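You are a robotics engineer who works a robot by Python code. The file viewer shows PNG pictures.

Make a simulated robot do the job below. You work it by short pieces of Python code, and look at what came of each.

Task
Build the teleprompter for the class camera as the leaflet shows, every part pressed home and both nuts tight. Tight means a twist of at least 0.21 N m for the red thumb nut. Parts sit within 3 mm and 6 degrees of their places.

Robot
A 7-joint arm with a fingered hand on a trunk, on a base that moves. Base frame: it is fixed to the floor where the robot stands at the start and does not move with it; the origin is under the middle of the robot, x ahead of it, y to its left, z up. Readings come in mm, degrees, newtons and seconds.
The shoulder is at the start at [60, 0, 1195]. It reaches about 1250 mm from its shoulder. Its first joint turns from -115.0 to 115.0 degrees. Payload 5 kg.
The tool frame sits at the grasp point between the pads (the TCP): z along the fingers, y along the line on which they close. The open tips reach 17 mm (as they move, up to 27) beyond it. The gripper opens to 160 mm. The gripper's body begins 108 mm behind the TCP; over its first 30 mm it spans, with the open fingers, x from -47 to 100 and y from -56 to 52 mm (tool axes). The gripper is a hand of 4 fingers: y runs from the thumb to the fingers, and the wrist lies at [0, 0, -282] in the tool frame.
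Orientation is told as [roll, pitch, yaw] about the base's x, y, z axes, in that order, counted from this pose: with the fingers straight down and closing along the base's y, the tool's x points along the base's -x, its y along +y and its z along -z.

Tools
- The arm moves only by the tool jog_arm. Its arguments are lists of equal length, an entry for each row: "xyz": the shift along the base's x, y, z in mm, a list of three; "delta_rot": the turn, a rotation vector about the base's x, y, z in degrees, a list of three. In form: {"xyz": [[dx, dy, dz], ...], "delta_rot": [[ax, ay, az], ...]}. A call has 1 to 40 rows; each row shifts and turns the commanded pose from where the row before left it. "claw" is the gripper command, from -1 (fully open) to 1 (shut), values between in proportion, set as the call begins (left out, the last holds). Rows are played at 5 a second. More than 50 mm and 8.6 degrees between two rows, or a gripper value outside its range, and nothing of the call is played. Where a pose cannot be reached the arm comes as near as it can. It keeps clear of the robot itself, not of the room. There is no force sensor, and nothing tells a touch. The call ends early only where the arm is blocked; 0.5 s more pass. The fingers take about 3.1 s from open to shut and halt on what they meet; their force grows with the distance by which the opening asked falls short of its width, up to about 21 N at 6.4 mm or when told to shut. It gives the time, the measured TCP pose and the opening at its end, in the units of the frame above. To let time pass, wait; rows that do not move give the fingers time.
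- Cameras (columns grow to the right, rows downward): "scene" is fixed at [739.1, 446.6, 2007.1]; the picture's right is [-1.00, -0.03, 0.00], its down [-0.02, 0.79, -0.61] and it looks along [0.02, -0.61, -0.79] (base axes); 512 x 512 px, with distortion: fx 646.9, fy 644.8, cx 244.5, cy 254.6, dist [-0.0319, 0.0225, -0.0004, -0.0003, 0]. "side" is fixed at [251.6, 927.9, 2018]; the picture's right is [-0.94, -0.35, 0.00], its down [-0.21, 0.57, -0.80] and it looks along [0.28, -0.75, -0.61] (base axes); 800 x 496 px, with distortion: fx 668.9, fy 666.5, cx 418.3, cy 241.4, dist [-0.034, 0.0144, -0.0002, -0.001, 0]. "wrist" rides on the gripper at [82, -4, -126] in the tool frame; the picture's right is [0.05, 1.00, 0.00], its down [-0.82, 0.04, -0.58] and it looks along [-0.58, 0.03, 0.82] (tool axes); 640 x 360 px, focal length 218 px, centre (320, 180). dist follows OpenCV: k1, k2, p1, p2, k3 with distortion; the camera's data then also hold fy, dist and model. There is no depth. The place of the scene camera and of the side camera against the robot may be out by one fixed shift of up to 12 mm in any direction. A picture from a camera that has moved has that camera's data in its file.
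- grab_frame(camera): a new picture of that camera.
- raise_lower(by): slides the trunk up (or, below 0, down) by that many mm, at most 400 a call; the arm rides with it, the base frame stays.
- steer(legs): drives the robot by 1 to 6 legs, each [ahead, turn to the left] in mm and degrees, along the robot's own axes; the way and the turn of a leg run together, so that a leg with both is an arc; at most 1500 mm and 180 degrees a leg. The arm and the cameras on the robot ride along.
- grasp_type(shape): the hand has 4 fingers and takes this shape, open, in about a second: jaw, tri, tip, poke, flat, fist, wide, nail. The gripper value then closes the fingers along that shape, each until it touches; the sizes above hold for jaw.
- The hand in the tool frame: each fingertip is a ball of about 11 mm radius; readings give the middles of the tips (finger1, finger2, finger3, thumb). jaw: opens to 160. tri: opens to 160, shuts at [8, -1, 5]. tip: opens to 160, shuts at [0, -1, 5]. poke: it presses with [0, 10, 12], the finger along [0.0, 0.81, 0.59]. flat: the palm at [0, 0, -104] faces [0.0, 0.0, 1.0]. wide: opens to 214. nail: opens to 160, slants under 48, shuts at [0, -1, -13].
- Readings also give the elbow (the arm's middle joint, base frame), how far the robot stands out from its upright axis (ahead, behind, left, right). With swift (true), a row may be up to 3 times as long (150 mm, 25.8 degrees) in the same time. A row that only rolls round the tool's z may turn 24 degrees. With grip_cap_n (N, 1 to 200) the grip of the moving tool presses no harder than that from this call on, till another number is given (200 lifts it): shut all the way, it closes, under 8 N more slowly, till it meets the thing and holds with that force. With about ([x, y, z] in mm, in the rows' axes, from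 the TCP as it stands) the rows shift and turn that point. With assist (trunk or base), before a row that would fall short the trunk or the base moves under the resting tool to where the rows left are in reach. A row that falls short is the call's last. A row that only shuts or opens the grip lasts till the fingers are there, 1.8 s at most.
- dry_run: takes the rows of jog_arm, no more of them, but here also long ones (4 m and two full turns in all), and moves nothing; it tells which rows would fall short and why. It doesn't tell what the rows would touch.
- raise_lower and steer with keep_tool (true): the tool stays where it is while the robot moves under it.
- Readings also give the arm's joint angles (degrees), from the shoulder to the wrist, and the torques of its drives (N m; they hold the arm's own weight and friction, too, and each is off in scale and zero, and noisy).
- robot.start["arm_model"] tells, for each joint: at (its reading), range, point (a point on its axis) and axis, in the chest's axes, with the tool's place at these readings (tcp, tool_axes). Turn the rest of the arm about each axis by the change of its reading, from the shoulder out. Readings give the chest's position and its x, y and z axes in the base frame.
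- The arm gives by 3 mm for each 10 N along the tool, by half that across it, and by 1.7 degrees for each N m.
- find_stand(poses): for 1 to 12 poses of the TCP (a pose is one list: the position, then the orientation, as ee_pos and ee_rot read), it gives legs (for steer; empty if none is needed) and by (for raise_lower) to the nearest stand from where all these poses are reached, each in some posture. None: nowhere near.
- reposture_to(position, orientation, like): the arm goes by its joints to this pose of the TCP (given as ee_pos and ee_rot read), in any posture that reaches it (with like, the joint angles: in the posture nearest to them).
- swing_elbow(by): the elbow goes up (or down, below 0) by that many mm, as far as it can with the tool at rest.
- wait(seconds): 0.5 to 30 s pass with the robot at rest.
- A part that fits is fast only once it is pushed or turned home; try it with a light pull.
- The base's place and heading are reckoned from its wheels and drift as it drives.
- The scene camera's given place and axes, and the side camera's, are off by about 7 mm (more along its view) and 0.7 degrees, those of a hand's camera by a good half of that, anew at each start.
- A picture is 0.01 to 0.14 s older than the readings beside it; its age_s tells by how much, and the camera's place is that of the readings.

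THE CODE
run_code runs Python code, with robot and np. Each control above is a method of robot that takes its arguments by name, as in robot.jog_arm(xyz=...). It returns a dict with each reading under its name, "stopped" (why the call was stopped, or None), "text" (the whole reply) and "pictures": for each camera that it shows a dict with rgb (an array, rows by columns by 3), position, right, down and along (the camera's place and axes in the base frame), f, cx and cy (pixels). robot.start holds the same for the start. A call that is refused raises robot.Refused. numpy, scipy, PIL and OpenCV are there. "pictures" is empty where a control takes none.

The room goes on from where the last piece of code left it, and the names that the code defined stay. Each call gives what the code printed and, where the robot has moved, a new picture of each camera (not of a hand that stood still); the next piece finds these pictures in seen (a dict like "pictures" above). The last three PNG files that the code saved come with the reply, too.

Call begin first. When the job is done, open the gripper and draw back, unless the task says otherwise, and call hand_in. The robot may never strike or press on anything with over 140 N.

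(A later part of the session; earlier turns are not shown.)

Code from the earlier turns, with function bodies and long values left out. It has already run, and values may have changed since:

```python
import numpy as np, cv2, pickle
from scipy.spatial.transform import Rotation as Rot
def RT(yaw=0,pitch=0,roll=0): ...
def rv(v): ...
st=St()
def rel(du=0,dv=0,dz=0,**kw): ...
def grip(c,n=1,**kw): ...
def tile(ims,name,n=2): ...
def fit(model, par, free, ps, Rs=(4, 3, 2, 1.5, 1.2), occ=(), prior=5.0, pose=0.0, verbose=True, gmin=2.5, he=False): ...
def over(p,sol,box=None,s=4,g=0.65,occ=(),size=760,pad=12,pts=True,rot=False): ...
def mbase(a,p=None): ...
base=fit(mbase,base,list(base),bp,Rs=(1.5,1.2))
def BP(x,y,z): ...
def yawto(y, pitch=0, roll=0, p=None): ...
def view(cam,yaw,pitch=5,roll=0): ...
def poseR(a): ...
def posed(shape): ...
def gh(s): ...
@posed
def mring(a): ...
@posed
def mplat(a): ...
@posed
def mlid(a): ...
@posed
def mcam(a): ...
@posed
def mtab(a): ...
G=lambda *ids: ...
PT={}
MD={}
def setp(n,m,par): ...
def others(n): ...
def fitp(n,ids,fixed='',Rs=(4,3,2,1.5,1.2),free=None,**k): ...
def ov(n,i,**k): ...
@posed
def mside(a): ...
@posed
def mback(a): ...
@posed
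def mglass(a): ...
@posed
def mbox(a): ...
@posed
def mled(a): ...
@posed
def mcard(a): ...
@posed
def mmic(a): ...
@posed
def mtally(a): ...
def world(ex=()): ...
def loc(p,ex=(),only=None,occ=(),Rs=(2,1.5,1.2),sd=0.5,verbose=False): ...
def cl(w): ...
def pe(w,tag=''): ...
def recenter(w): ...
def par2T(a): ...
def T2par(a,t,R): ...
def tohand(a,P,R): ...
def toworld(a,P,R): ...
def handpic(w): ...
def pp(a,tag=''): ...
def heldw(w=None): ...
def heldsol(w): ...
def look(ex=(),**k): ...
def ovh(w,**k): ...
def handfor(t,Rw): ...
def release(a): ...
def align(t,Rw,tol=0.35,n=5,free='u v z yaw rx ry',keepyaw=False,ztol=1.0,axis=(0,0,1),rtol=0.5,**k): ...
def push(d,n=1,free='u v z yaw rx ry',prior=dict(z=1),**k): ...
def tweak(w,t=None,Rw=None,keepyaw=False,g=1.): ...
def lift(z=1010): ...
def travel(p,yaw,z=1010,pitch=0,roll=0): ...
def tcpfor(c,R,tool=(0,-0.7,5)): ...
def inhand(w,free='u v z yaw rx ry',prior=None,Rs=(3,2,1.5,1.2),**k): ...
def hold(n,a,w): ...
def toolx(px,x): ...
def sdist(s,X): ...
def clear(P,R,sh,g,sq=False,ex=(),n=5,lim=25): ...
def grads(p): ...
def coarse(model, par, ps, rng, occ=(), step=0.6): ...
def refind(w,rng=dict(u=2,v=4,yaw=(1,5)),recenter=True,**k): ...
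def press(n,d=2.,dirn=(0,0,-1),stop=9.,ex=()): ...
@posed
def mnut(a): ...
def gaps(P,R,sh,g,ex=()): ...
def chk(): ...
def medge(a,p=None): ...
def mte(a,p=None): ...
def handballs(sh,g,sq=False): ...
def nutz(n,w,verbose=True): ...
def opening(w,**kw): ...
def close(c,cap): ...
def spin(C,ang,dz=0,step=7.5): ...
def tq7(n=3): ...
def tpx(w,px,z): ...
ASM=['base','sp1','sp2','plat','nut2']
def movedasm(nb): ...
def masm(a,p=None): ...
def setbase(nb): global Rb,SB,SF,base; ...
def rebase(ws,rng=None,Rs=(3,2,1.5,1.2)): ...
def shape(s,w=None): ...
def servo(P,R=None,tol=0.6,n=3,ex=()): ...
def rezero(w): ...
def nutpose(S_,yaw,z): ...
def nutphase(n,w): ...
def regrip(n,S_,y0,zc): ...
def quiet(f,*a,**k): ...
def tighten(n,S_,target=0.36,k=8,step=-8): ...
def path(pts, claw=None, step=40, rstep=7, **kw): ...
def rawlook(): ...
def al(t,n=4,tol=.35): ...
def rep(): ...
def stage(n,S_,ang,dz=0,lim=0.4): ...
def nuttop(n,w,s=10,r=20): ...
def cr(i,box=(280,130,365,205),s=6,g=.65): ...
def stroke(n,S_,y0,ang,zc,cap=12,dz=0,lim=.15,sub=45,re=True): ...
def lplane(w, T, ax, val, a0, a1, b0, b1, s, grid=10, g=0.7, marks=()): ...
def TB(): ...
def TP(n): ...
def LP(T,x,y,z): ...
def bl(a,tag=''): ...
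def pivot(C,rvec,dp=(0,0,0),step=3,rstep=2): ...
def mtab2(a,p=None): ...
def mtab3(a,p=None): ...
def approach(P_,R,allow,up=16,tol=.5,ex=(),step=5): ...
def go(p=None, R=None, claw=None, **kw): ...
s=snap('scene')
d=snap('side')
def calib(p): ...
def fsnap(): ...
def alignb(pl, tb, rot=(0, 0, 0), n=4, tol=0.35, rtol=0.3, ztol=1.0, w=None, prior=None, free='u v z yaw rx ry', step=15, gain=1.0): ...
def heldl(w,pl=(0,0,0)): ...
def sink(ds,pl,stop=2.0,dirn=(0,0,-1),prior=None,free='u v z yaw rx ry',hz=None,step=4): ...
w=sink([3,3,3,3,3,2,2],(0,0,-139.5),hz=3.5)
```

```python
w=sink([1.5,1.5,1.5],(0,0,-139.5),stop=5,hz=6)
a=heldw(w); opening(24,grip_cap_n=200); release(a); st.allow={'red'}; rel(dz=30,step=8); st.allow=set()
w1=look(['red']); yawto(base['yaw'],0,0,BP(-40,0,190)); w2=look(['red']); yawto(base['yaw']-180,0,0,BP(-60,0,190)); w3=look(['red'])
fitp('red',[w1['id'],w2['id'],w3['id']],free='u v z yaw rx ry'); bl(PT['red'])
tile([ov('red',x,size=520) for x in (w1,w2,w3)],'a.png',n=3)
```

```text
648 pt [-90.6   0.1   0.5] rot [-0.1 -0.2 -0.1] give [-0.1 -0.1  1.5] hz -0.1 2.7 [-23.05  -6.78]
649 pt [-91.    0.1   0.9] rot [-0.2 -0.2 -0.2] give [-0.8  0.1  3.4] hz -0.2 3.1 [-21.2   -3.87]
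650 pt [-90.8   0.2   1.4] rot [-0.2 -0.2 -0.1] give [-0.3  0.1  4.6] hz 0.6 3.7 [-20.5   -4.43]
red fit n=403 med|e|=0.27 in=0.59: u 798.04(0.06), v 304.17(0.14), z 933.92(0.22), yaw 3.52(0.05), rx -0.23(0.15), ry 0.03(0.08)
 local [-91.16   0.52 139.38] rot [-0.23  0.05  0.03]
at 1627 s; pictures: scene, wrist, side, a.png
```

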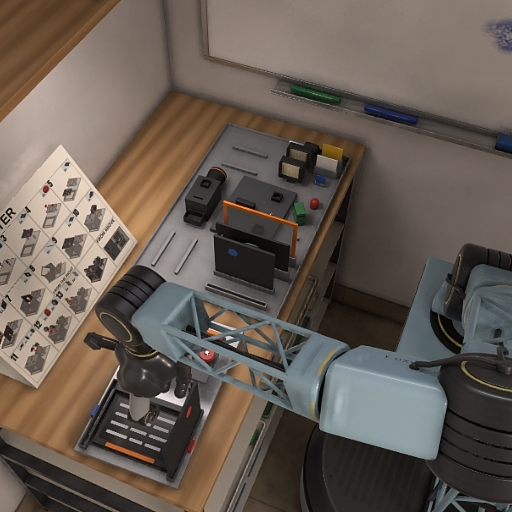

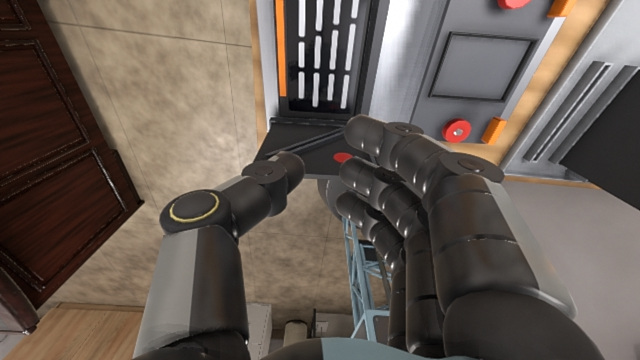

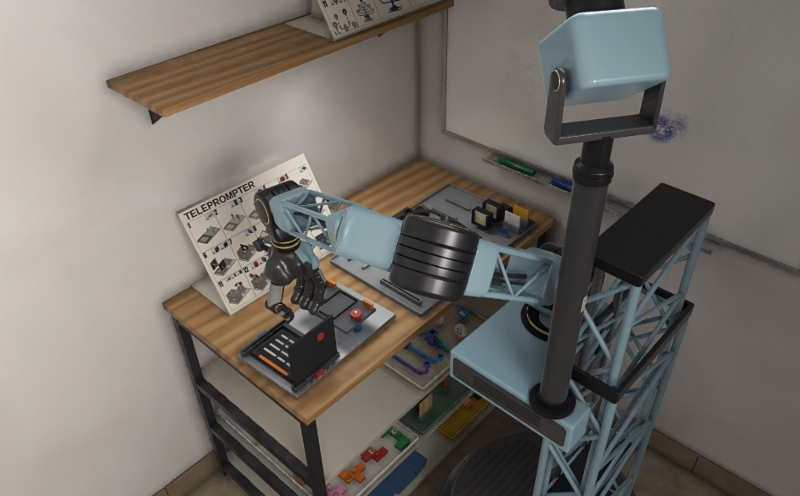

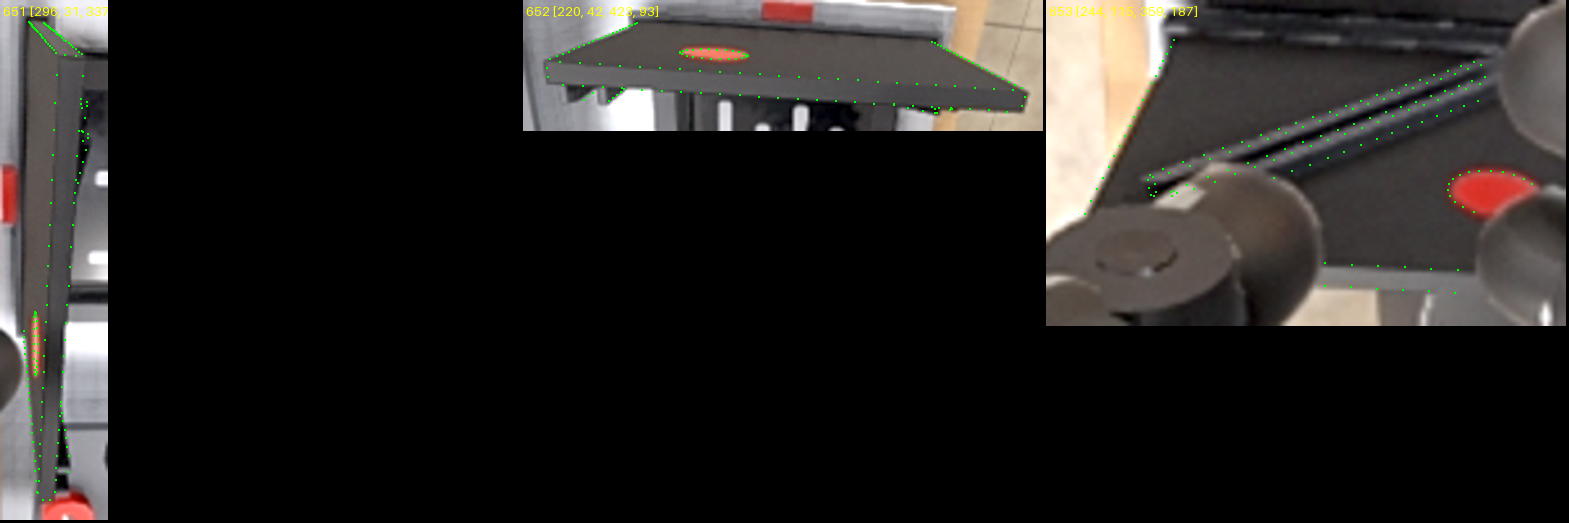

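```python
ASM.append('red'); PT['red']['h']=139.4
T=TP('red'); R=RT(base['yaw']-90,0,5); yawto(base['yaw']-90,0,5,LP(T,0,0,40)); opening(18)
P_=tcpfor(LP(T,0,0,-18),R); w=approach(P_,R,['red'],up=34,ex=['red'])
close(0,7); w=look(['red']); print(st.gap); a=fit(MD['red'],PT['red'],'z',[w],Rs=(2,1.2),occ=others('red')); e0=w['P']-st.cp
for i in range(3):
    go(st.cp+[0,0,1.5],step=3); w=look(['red']); a=fit(MD['red'],a,'z',[w],Rs=(3,2,1.2),occ=others('red'),verbose=False); print(w['P'],w['P']-st.cp-e0,'panel z %.1f'%a['z'],st.tq[[1,3]],st.gap)
```

```text
servo 654 [ -3.6   -1.77 -21.27] [ 0.08 -0.27 -0.46]
  servo 655 [-0.08 -0.44  0.94] [ 0.05 -0.23  0.04]
  servo 656 [-0.4   0.13 -0.15] [ 0.08 -0.23  0.04]
 658 P [797.35 305.29 920.57] ypr [-86.57  -0.09   4.84] P-cp [3.37 2.23 1.91] read-P [0.01 0.36 0.43] gap 18.1
miss [ 0.93 -1.17  0.39]
2.4
fit n=101 med|e|=0.45 in=0.46: z 935.12(0.52)
[798.34 304.91 920.84] [ 0.14 -0.19 -1.  ] panel z 937.2 [-27.39 -11.28] 2.0
[797.67 304.95 921.42] [-0.53 -0.15 -1.91] panel z 935.2 [-27.63 -10.49] 2.0
[798.22 305.02 922.76] [ 0.02 -0.08 -2.07] panel z 936.1 [-29.05 -12.79] 1.5
at 1643 s; pictures: scene, wrist, side
```

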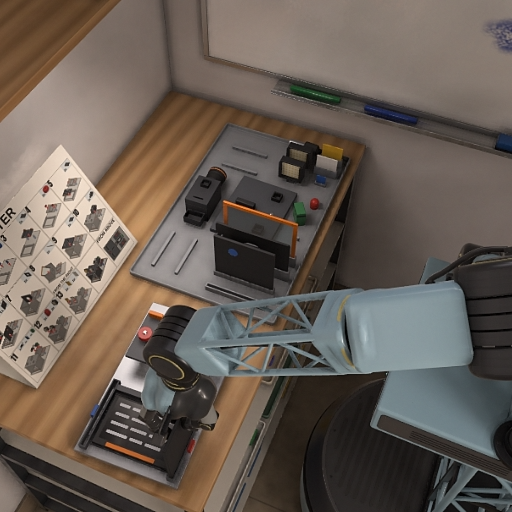

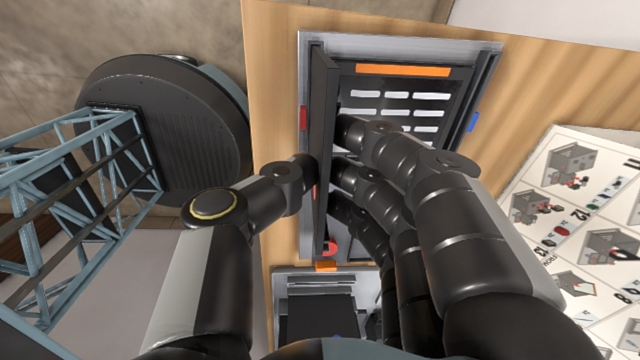

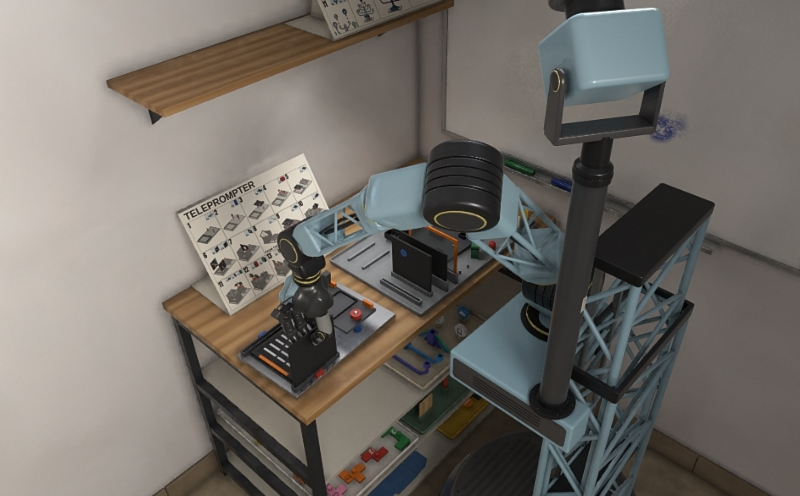

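```python
go(st.cp+[0,0,3],step=3); w=look(['red']); print(w['P'],w['P']-st.cp-e0,st.tq[[1,3]],st.gap)
tile([cr(i,(300,215,345,280),6) for i in range(w['id']-4,w['id']+1)],'a.png',n=5)
```

```text
[798.44 304.63 925.09] [ 0.24 -0.47 -2.74] [-28.92 -12.16] 1.2
at 1644 s; pictures: scene, wrist, side, a.png
```

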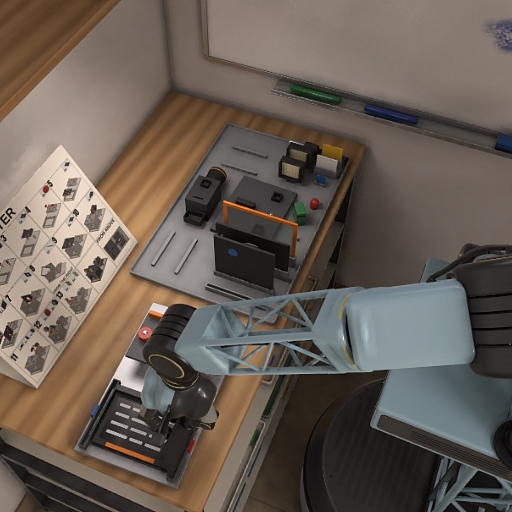

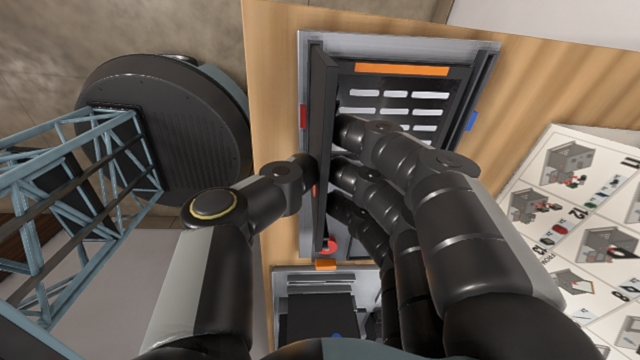

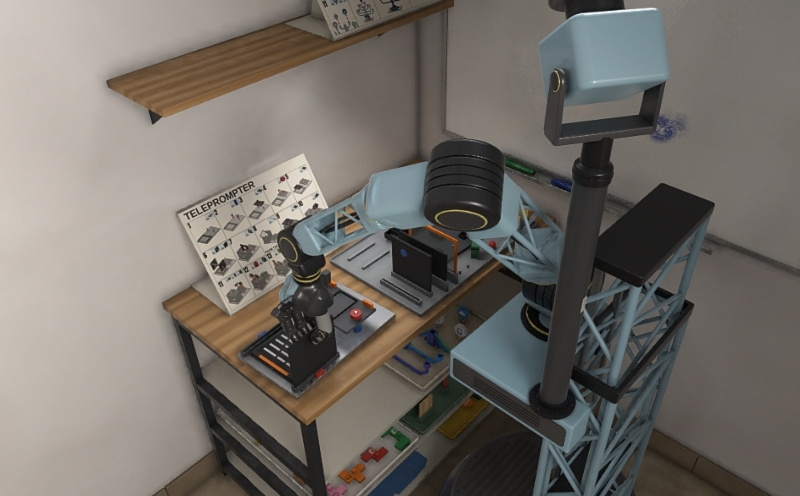

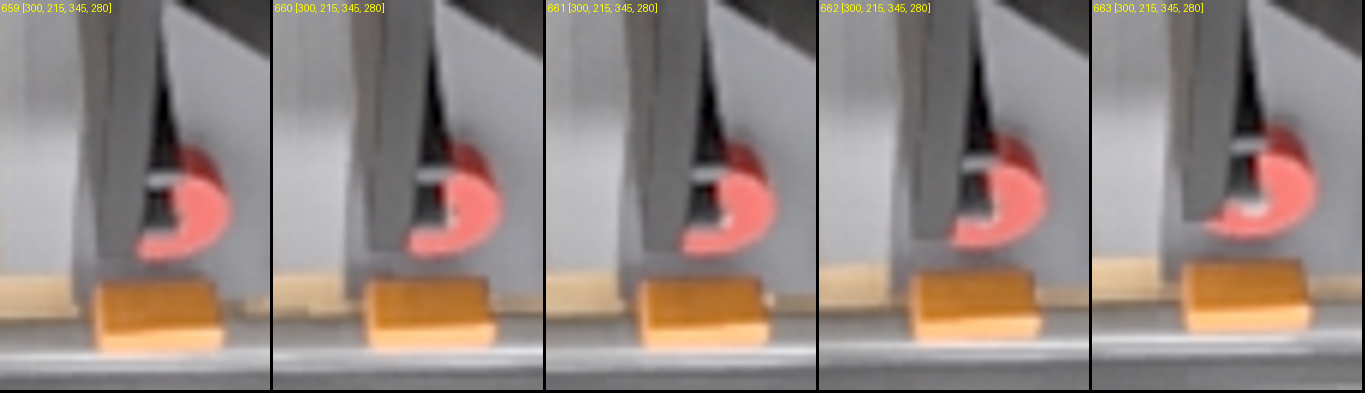

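```python
opening(24,grip_cap_n=200); rel(dz=32,step=8); st.allow=set()
def presstop(tb,yaw,roll,gap,allow,stop=7.5,ex=(),tool=(0,-1,0),n=12,back=22):
    # press straight down on the base-local point tb with the fingertips
    opening(gap,grip_cap_n=200); R=RT(base['yaw']+yaw,0,roll); P_=tcpfor(BP(tb[0],tb[1],tb[2]+19.3),R,tool)
    yawto(base['yaw']+yaw,0,roll,P_+[0,0,22]); w=servo(P_+[0,0,6],R,n=3,tol=.6,ex=ex); st.allow=set(allow); go(st.cp+[0,0,-3],step=3); st.w=look(ex)
    w=press(n,1.7,stop=stop,ex=ex); go(st.cp+[0,0,back],step=5); st.allow=set(); return w
quiet(presstop,(-91,0,139.4),0,1.5,50,['red'])
lift(1010); opening(18); yawto(0.5,0,5,[851,-96,1010]); w1=look(); yawto(0.5,0,5,[851,-66,975]); w2=look(); yawto(0.5,0,5,[851,-110,962]); w3=look()
fitp('blue',[w1['id'],w2['id'],w3['id']],free='u v z yaw rx ry')
T=TP('blue'); R=RT(PT['blue']['yaw']-90,0,5)
for g in (14,18):
  for d in (16,20,24):
    print(g,d,end=' '); clear(tcpfor(LP(T,0,0,-d),R),R,'jaw',g,n=4,lim=15)
tile([ov('blue',w,size=600) for w in (w1,w2,w3)],'a.png',n=3)
```

```text
668 P [798.2  303.52 955.45] give 0.4 tips [-0.2 34.7  6.8] [  0.3 -36.6   3.5] tq [-25.33 -11.75]
669 P [798.18 303.79 954.19] give 0.9 tips [-0.2 34.7  6.8] [  0.1 -38.4   3.7] tq [-23.89 -10.63]
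670 P [798.04 303.6  954.4 ] give 2.8 tips [-0.2 34.7  6.8] [  0.3 -37.    3.3] tq [-23.13  -9.76]
671 P [798.1  303.54 954.01] give 4.1 tips [-0.2 34.7  6.8] [  0.3 -37.    3.3] tq [-21.13  -7.9 ]
672 P [798.07 303.42 953.61] give 5.4 tips [-0.2 34.7  6.8] [  0.3 -37.    3.3] tq [-20.63  -6.36]
673 P [797.98 303.55 953.49] give 7.0 tips [ 0.5 35.   5.8] [  0.3 -37.    3.3] tq [-18.51  -4.67]
674 P [798.13 303.72 953.73] give 8.9 tips [ 0.5 35.   5.8] [  0.2 -38.    4.7] tq [-16.88  -5.32]
blue fit n=767 med|e|=0.22 in=0.73: u 851.51(0.14), v -95.92(0.06), z 923.79(0.37), yaw 90.49(0.05), rx 0.00(0.06), ry 0.21(0.22)
14 16 clear: blue/thumb-tip 4.1, back/thumb-0 4.6
14 20 clear: back/thumb-0 2.3, blue/thumb-tip 4.1
14 24 clear: back/thumb-1 0.0, blue/thumb-tip 4.1
18 16 clear: back/thumb-0 3.0, blue/thumb-tip 6.1
18 20 clear: back/thumb-0 0.8, blue/thumb-tip 6.1
18 24 clear: back/thumb-0 -1.5, blue/thumb-tip 6.1, glass/thumb-2 14.2
at 1674 s; pictures: scene, wrist, side, a.png
```

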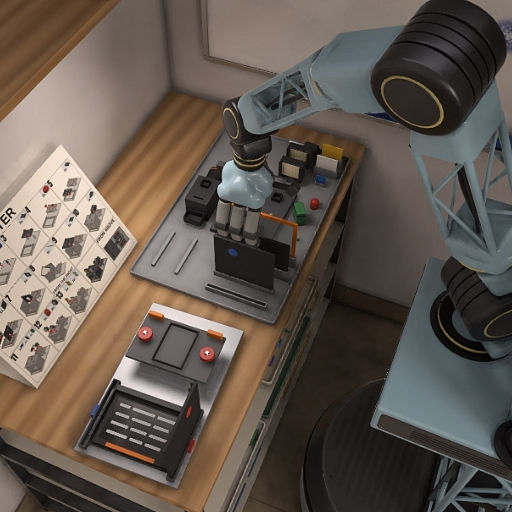

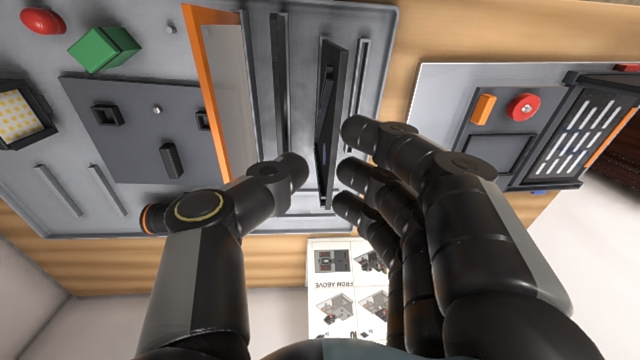

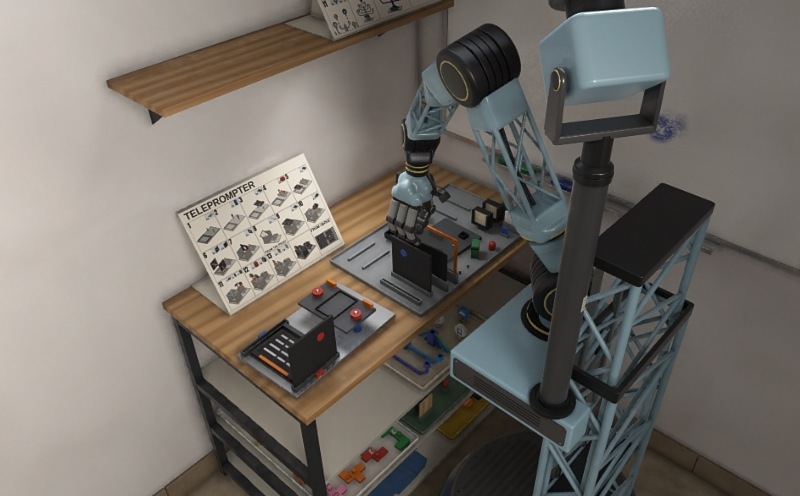

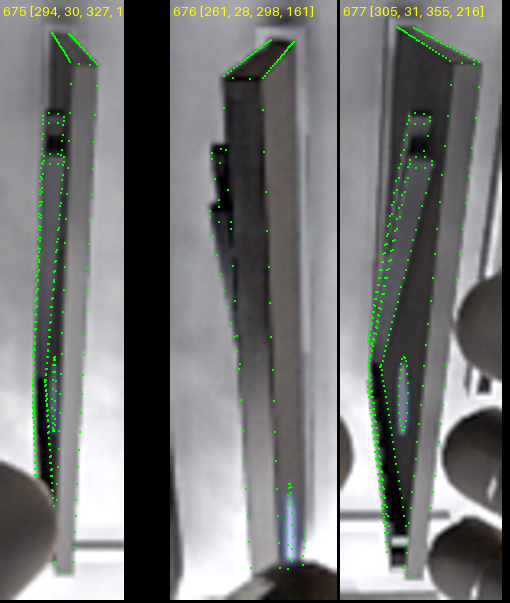

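```python
PT['blue'].update(z=925.1,h=139.4); fitp('blue',[w1['id'],w2['id'],w3['id']],free='u v yaw rx')
T=TP('blue'); opening(14); R=RT(PT['blue']['yaw']-90,0,5); P_=tcpfor(LP(T,1,0,-18),R)
w=approach(P_,R,['blue','back'],up=33); clear(w['P'],w['R'],'jaw',st.gap,n=4)
go(st.cp+(tcpfor(LP(T,0,0,-18),R)-w['P']),step=3)
close(0,8); close(0,200); w=look(['blue']); print(st.gap,st.tips); fitp('blue',[w['id']],free='u v yaw rx',prior=1.)
hold('blue',PT['blue'],w); e0=w['P']-st.cp
for dz in (8,8,8,8):
    go(st.cp+[0,0,dz],step=4); w=look(); inhand(w,prior=dict(z=2),verbose=False); pp(st.h,str((w['P']-st.cp-e0).round(1))+' %.1f'%st.gap)
tile([ovh(w)],'a.png')
```

```text
blue fit n=765 med|e|=0.24 in=0.74: u 851.57(0.09), v -96.08(0.05), yaw 90.52(0.05), rx 0.08(0.06)
  servo 678 [ -2.78  14.15 -18.24] [ 0.43  0.08 -0.19]
  servo 679 [-0.28  0.02 -1.21] [-0.23  0.27 -0.2 ]
  servo 680 [-0.15  0.02 -0.16] [-0.03 -0.17 -0.21]
 682 P [852.07 -94.79 912.31] ypr [0.72 0.16 5.02] P-cp [4.21 1.73 2.72] read-P [-0.66  0.26  0.69] gap 15.9
miss [-0.58  0.01 -0.17]
clear: blue/thumb-tip 4.0, back/thumb-0 4.3, glass/thumb-2 20.0
2.9 [[ 30.   10.9   5.8]
 [  0.5  10.3   5.3]
 [-30.3   9.5   5.9]
 [ -0.1 -13.3   2.8]]
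blue fit n=250 med|e|=0.24 in=0.69: u 851.74(0.09), v -95.40(0.07), yaw 90.27(0.06), rx -0.25(0.09)
in hand u 0.25 v 1.19 z 13.32 yaw 89.56 rx -5.28 ry 0.07
[ 0.   0.9 -0.1] 2.8 u 0.41 v 1.36 z 11.69 yaw 89.61 rx -5.74 ry 0.22
[ 0.3 -0.2 -0.2] 2.8 u 0.37 v 1.39 z 12.24 yaw 89.66 rx -5.77 ry 0.18
[ 0.5 -0.2 -0. ] 3.3 u 0.37 v 1.30 z 11.65 yaw 89.61 rx -5.54 ry 0.03
[-0.4 -0.1  0. ] 3.3 u 0.42 v 1.32 z 11.46 yaw 89.59 rx -5.57 ry 0.02
at 1691 s; pictures: scene, wrist, side, a.png
```

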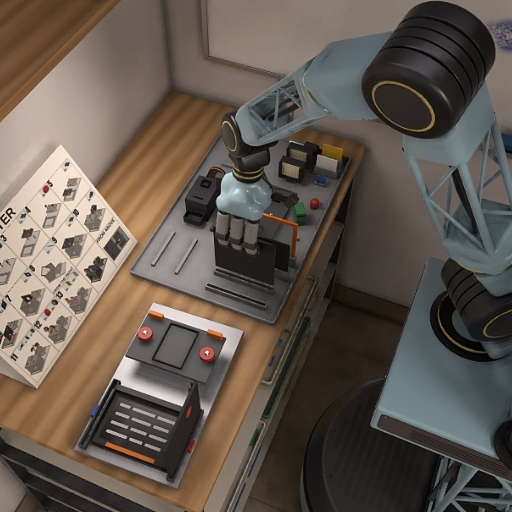

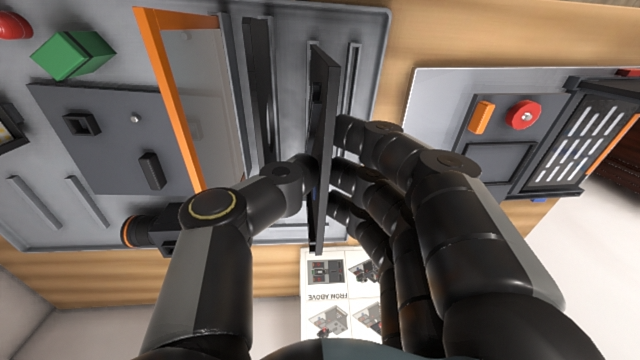

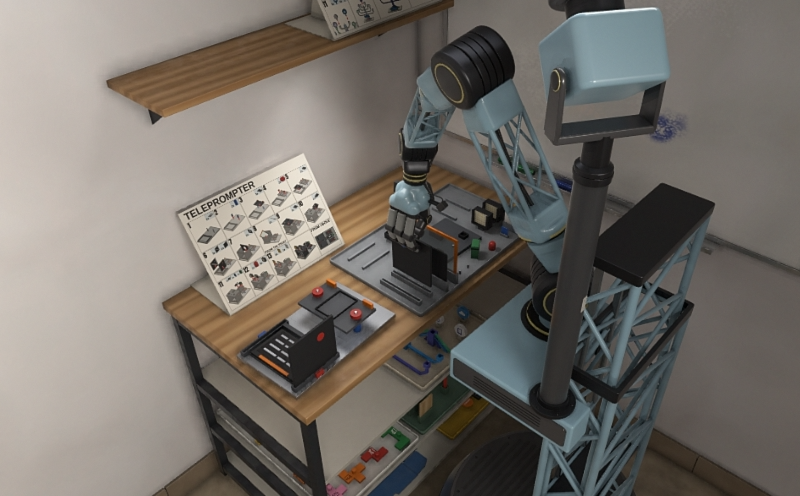

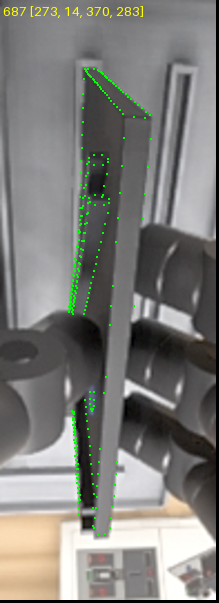

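```python
go(st.cp+[0,5,65],step=10); st.allow=set(); go([900,40,1010],step=20)
yawto(base['yaw']-90,0,5.5,BP(88,-130,215)); go(BP(91,0,200),step=20); chk()
w=look(); inhand(w,prior=dict(z=2),verbose=False); pp(st.h)
w=alignb((0,0,-139.4),(91,0,18),w=w,n=4,prior=dict(z=1))
tile([ovh(w,size=700),cr(w,(285,10,345,80),9)],'a.png')
```

```text
u 0.07 v 1.16 z 11.60 yaw 89.79 rx -5.43 ry -0.08
  ab 688 e [ -2.57  -1.17 -56.52] r [ 0.36  0.03 -0.25] hz 11.6 3.3
  ab 689 e [-1.68  2.06 -1.68] r [ 0.6   0.13 -0.08] hz 12.9 3.4
  ab 690 e [ 1.13 -1.41  0.11] r [-0.11 -0.4   0.15] hz 13.2 3.4
  ab 691 e [ 0.81 -1.08 -0.44] r [-0.28 -0.56  0.09] hz 13.4 3.4
  ab 692 e [ 0.12 -0.06 -0.19] r [0.05 0.22 0.1 ] hz 13.3 3.4
at 1706 s; pictures: scene, wrist, side, a.png
```

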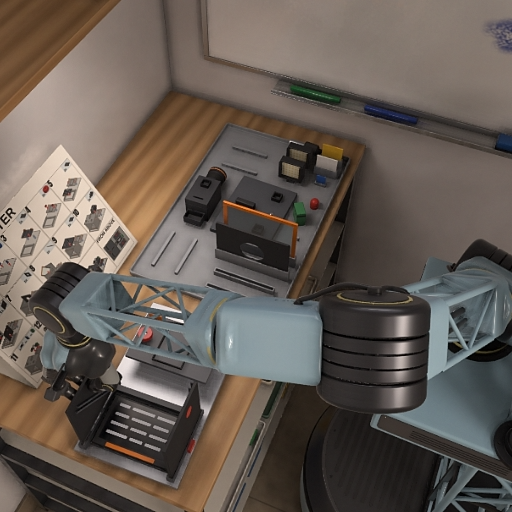

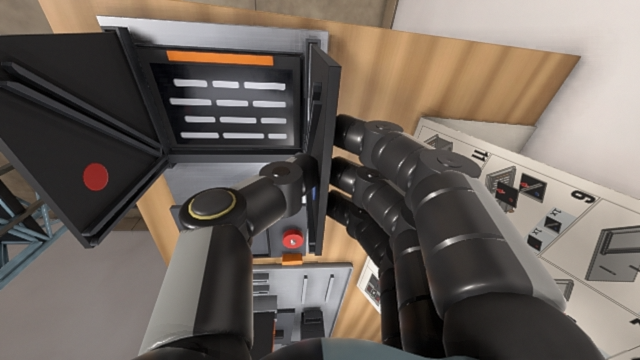

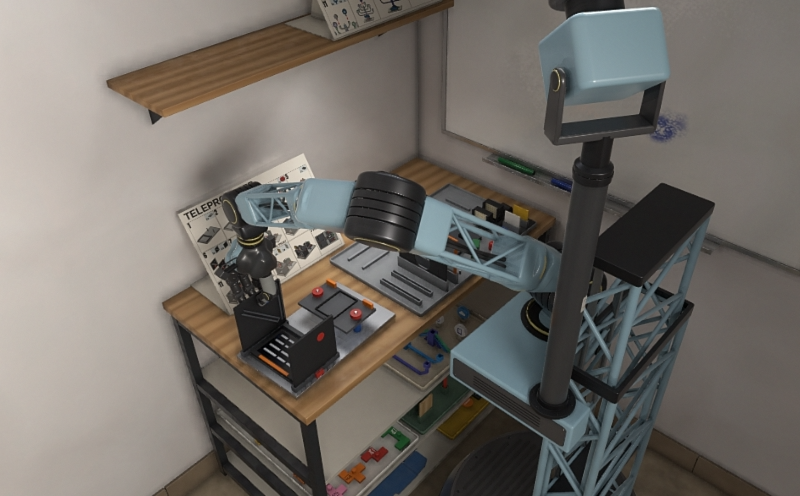

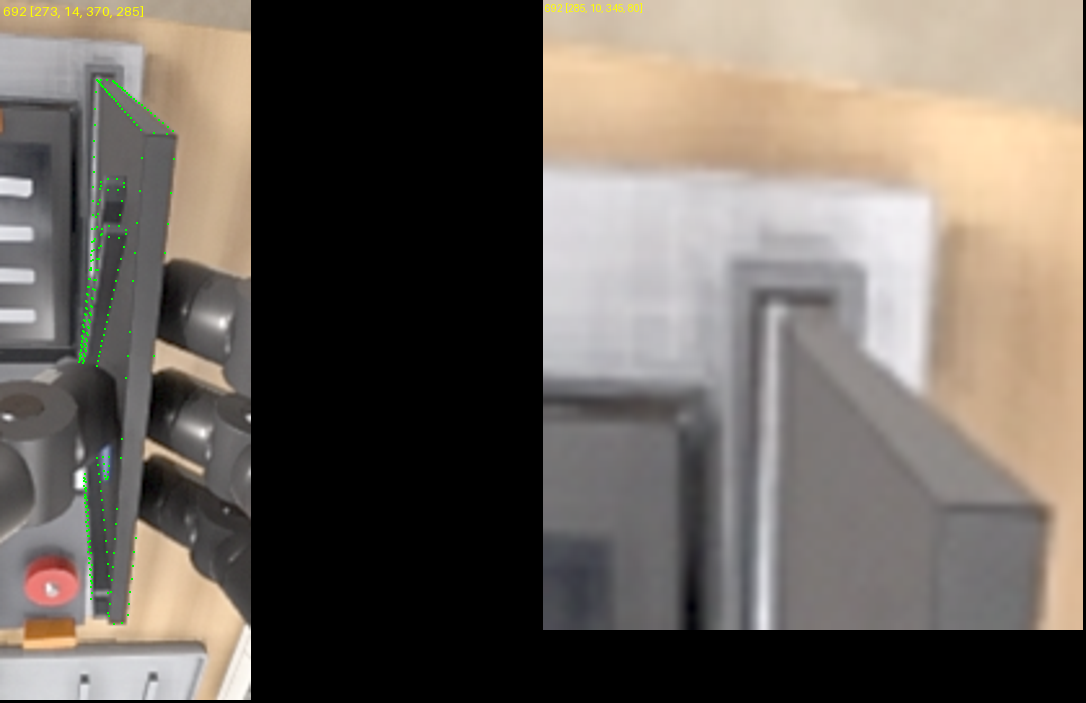

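```python
w=sink([3,3,3,3,3,2,2,1.5,1.5,1.5,1.5],(0,0,-139.4),stop=4.5,hz=18)
```

```text
693 pt [90.2 -0.9 13.8] rot [ 0.1  0.  -0.2] give [-0.3 -1.   0.3] hz 11.6 3.4 [-36.63 -10.99]
694 pt [90.9 -0.6 11. ] rot [-0.  -0.3 -0.2] give [-0.3 -0.6  0.6] hz 11.6 3.4 [-36.09 -10.73]
695 pt [91.1 -0.   7.7] rot [ 0.1 -0.3 -0.1] give [-0.  -0.3  0.2] hz 11.6 3.3 [-36.37 -10.5 ]
696 pt [91.2  0.1  4. ] rot [ 0.  -0.2 -0.2] give [ 0.2  0.1 -0.4] hz 11.5 3.3 [-36.72 -10.34]
697 pt [91.2  0.1  1.5] rot [ 0.2 -0.4 -0.1] give [-0.1 -0.3 -0. ] hz 11.7 3.3 [-36.33 -10.54]
698 pt [91.3 -0.2 -0.6] rot [-0.  -0.3 -0.1] give [ 0.1 -0.   0.1] hz 11.5 3.3 [-37.09 -10.3 ]
699 pt [91.3 -0.  -1.2] rot [-0.1 -0.2 -0.1] give [0.2 0.2 1.5] hz 11.5 3.3 [-35.19  -9.1 ]
700 pt [91.7 -0.   0.6] rot [-0.2 -0.2 -0.1] give [0.7 0.5 3.1] hz 13.1 3.4 [-32.67  -7.98]
701 pt [91.6  0.   0.8] rot [-0.2 -0.1 -0.1] give [0.5 0.4 4.3] hz 13.7 3.6 [-31.    -4.96]
702 pt [91.6  0.1  0.8] rot [-0.2 -0.2 -0.1] give [0.5 0.4 5.6] hz 13.8 3.7 [-29.66  -4.6 ]
at 1715 s; pictures: scene, wrist, side
```

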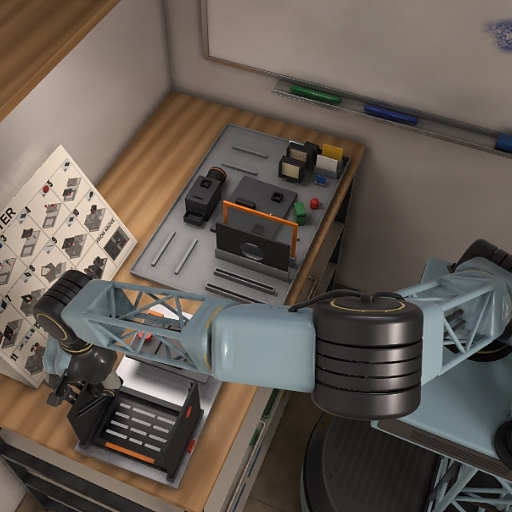

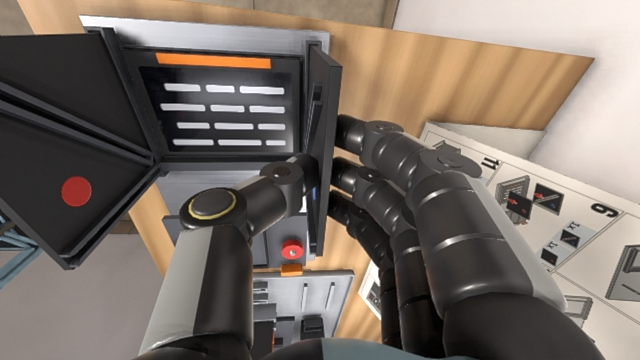

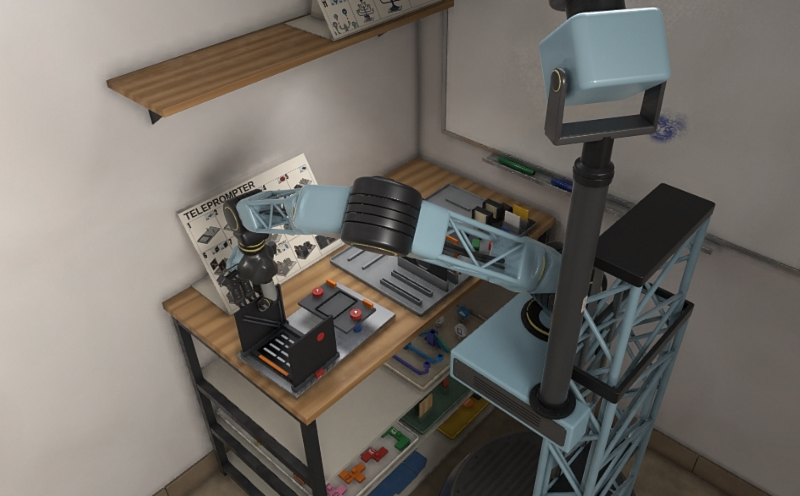

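```python
def pulltest(n=3,d=2.,cap=7,dirn=(0,0,1),relax=0):
    dirn=np.array(dirn,float)
    if relax: go(st.cp+dirn*relax,step=4)
    grip(1,grip_cap_n=cap); w=look(); e0=w['P']-st.cp; ws=[w]; inhand(w,prior=dict(z=3),verbose=False); print('pull hz %.1f'%st.h['z'],st.gap)
    for i in range(n):
        go(st.cp+dirn*d,step=3); w=look(); ws.append(w); st.h0=dict(st.h); inhand(w,prior=dict(z=3),verbose=False); print(w['id'],'give',(w['P']-st.cp-e0).round(1),'hand z %.1f'%st.h['z'],heldl(w)[0].round(1),st.gap,st.tq[[1,3]])
    return ws
ws=pulltest(4,2,relax=5); a=heldw(ws[0]); c=BP(91,0,139.4); a.update(u=c[0],v=c[1],z=c[2],rx=0,ry=0,yaw=base['yaw'])
tile([cr(x,(300,215,345,280),6) for x in ws],'a.png',n=5)
opening(24,grip_cap_n=200); release(a); st.allow={'blue'}; rel(dz=32,step=8); st.allow=set(); ASM.append('blue')
quiet(presstop,(91,0,139.4),0,1.5,50,['blue'])
```

```text
pull hz 11.2 3.1
704 give [ 0.3 -0.2 -1.7] hand z 9.2 [ 91.9   0.1 137. ] 2.5 [-36.09  -9.23]
705 give [ 0.  -0.1 -3.3] hand z 8.8 [ 91.6   0.2 137. ] 2.1 [-37.96 -10.44]
706 give [ 0.1 -0.2 -3.9] hand z 8.3 [ 91.5   0.3 137.9] 1.9 [-38.71 -10.36]
707 give [ 0.3 -0.5 -4.3] hand z 5.8 [ 91.9   0.  137. ] 1.9 [-38.74 -11.15]
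712 P [979.45 315.92 955.21] give 0.3 tips [-0.5 35.3  7. ] [ -0.1 -38.1   3.9] tq [-36.33 -12.04]
713 P [979.75 316.17 954.4 ] give 1.2 tips [-0.5 35.3  7. ] [ -0.3 -36.7   4. ] tq [-34.35 -11.46]
714 P [979.59 316.11 953.98] give 2.5 tips [-0.5 35.3  7. ] [  0.2 -37.9   4.5] tq [-32.37 -10.56]
715 P [979.5  316.5  954.04] give 4.3 tips [-0.5 35.3  7. ] [ -0.3 -37.    4.3] tq [-30.74  -9.39]
716 P [979.38 316.32 953.91] give 5.8 tips [-0.5 35.3  7. ] [ -0.4 -37.    4.1] tq [-29.01  -7.64]
717 P [979.38 315.63 953.34] give 7.0 tips [ 0.  35.4  5.6] [ -0.4 -37.    4.1] tq [-27.42  -6.23]
718 P [979.53 316.06 953.22] give 8.5 tips [ 0.  35.4  5.6] [ -0.4 -37.    4.1] tq [-25.07  -5.16]
at 1743 s; pictures: scene, wrist, side, a.png
```

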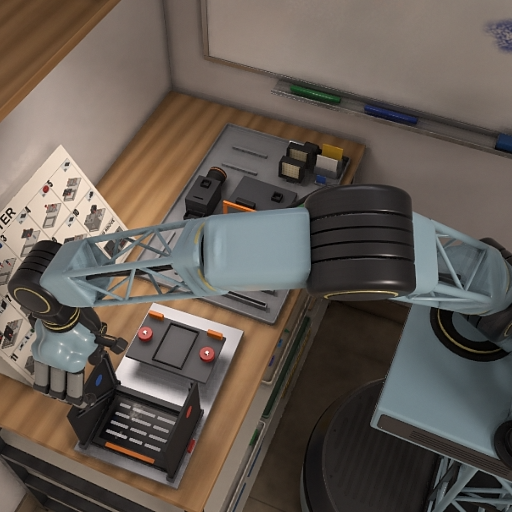

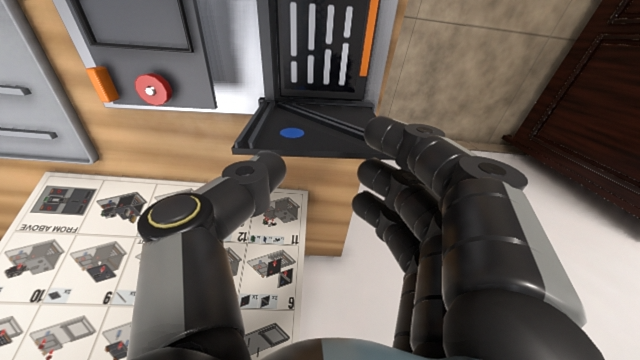

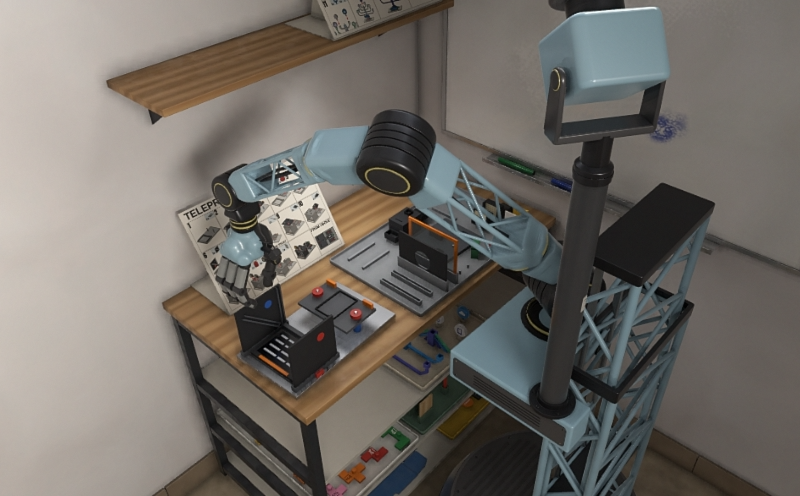

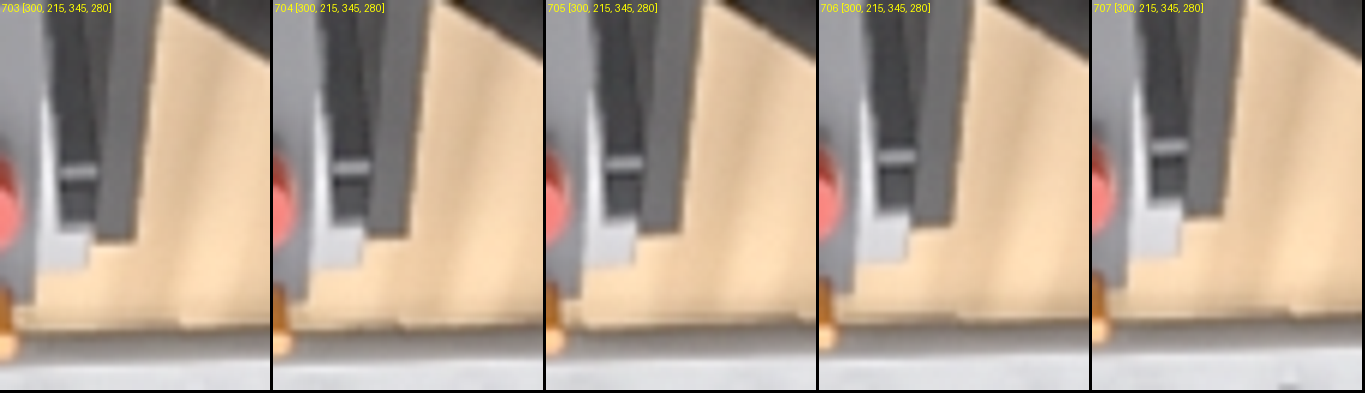

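```python
lift(1000); opening(150)
yawto(base['yaw'],0,0,BP(55,-10,172)); g1=look()
yawto(base['yaw']-90,0,0,BP(0,-45,172)); g2=look()
yawto(base['yaw']-90,0,0,BP(0,-110,172)); g3=look()
yawto(base['yaw']-180,0,0,BP(-55,-10,172)); g4=look()
rebase([g1,g2,g3,g4]); 
for n in ('red','blue'): fitp(n,[g['id'] for g in (g1,g2,g3,g4)],free='u v z yaw rx ry'); bl(PT[n])
tile([lplane(g1,TB(),0,83,-78,78,0,148,4.5,10),lplane(g4,TB(),0,-83,-78,78,0,148,4.5,10)],'a.png')
tile([lplane(g2,TB(),0,83,-78,78,0,148,4.5,10),lplane(g2,TB(),0,-83,-78,78,0,148,4.5,10)],'b.png')
tile([lplane(g3,TB(),2,139.4,x-16,x+16,-78,-42,14,2) for x in (-88,88)],'c.png')
```

```text
Traceback (most recent call last):
  File "code160", line 6, in <module>
    rebase([g1,g2,g3,g4]);
    ~~~~~~^^^^^^^^^^^^^^^
ValueError: need at least one array to concatenate
at 1756 s; pictures: scene, wrist, side
```

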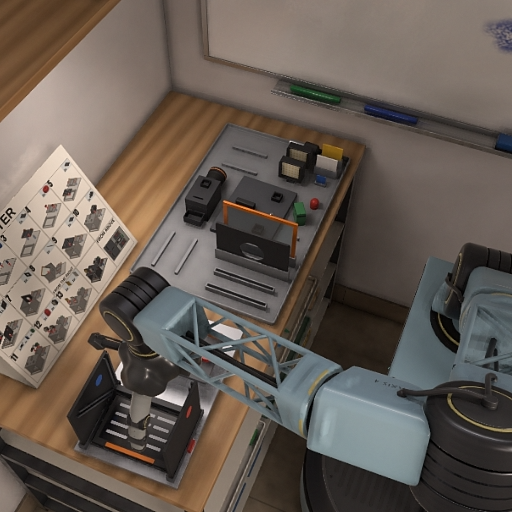

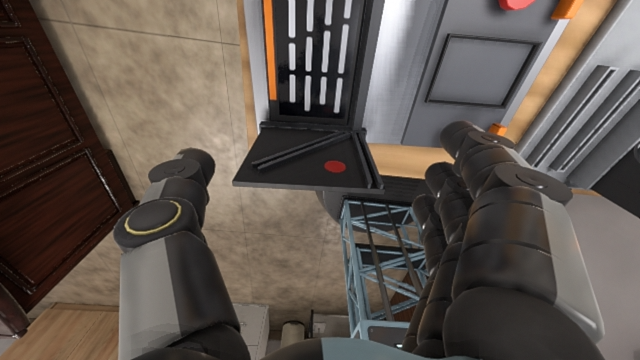

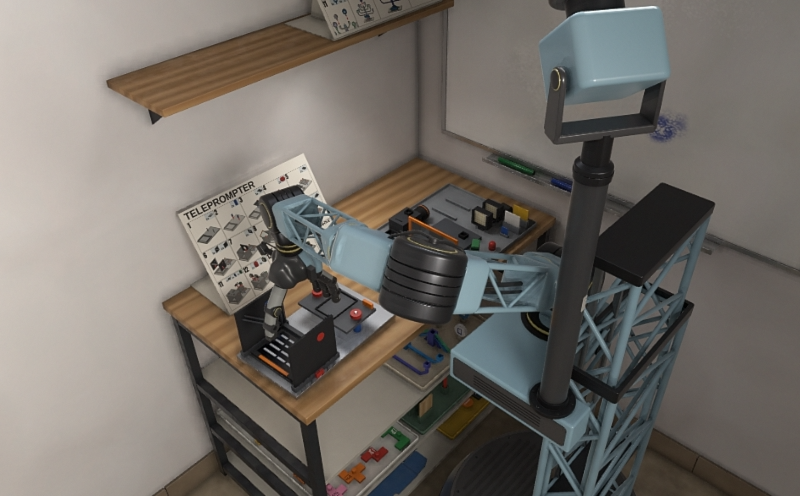

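```python
for n in ('red','blue'): fitp(n,[g['id'] for g in (g1,g2,g3,g4)],free='u v z yaw rx ry'); bl(PT[n])
tile([lplane(g1,TB(),0,83,-78,78,0,148,4.5,10),lplane(g4,TB(),0,-83,-78,78,0,148,4.5,10)],'a.png')
tile([lplane(g2,TB(),0,83,-78,78,0,148,4.5,10),lplane(g2,TB(),0,-83,-78,78,0,148,4.5,10)],'b.png')
tile([lplane(g3,TB(),2,139.4,x-16,x+16,-78,-42,14,2) for x in (-88,88)],'c.png')
```

```text
red fit n=861 med|e|=0.26 in=0.62: u 798.57(0.13), v 303.75(0.12), z 935.27(0.21), yaw 3.42(0.09), rx -0.00(0.08), ry -0.07(0.08)
 local [-90.65   0.06 140.73] rot [-0.   -0.07 -0.07]
blue fit n=896 med|e|=0.32 in=0.57: u 980.20(0.14), v 314.83(0.11), z 934.10(0.23), yaw 3.34(0.09), rx 0.06(0.08), ry 0.15(0.08)
 local [ 91.32   0.08 139.56] rot [ 0.07  0.15 -0.15]
at 1756 s; pictures: a.png, b.png, c.png
```

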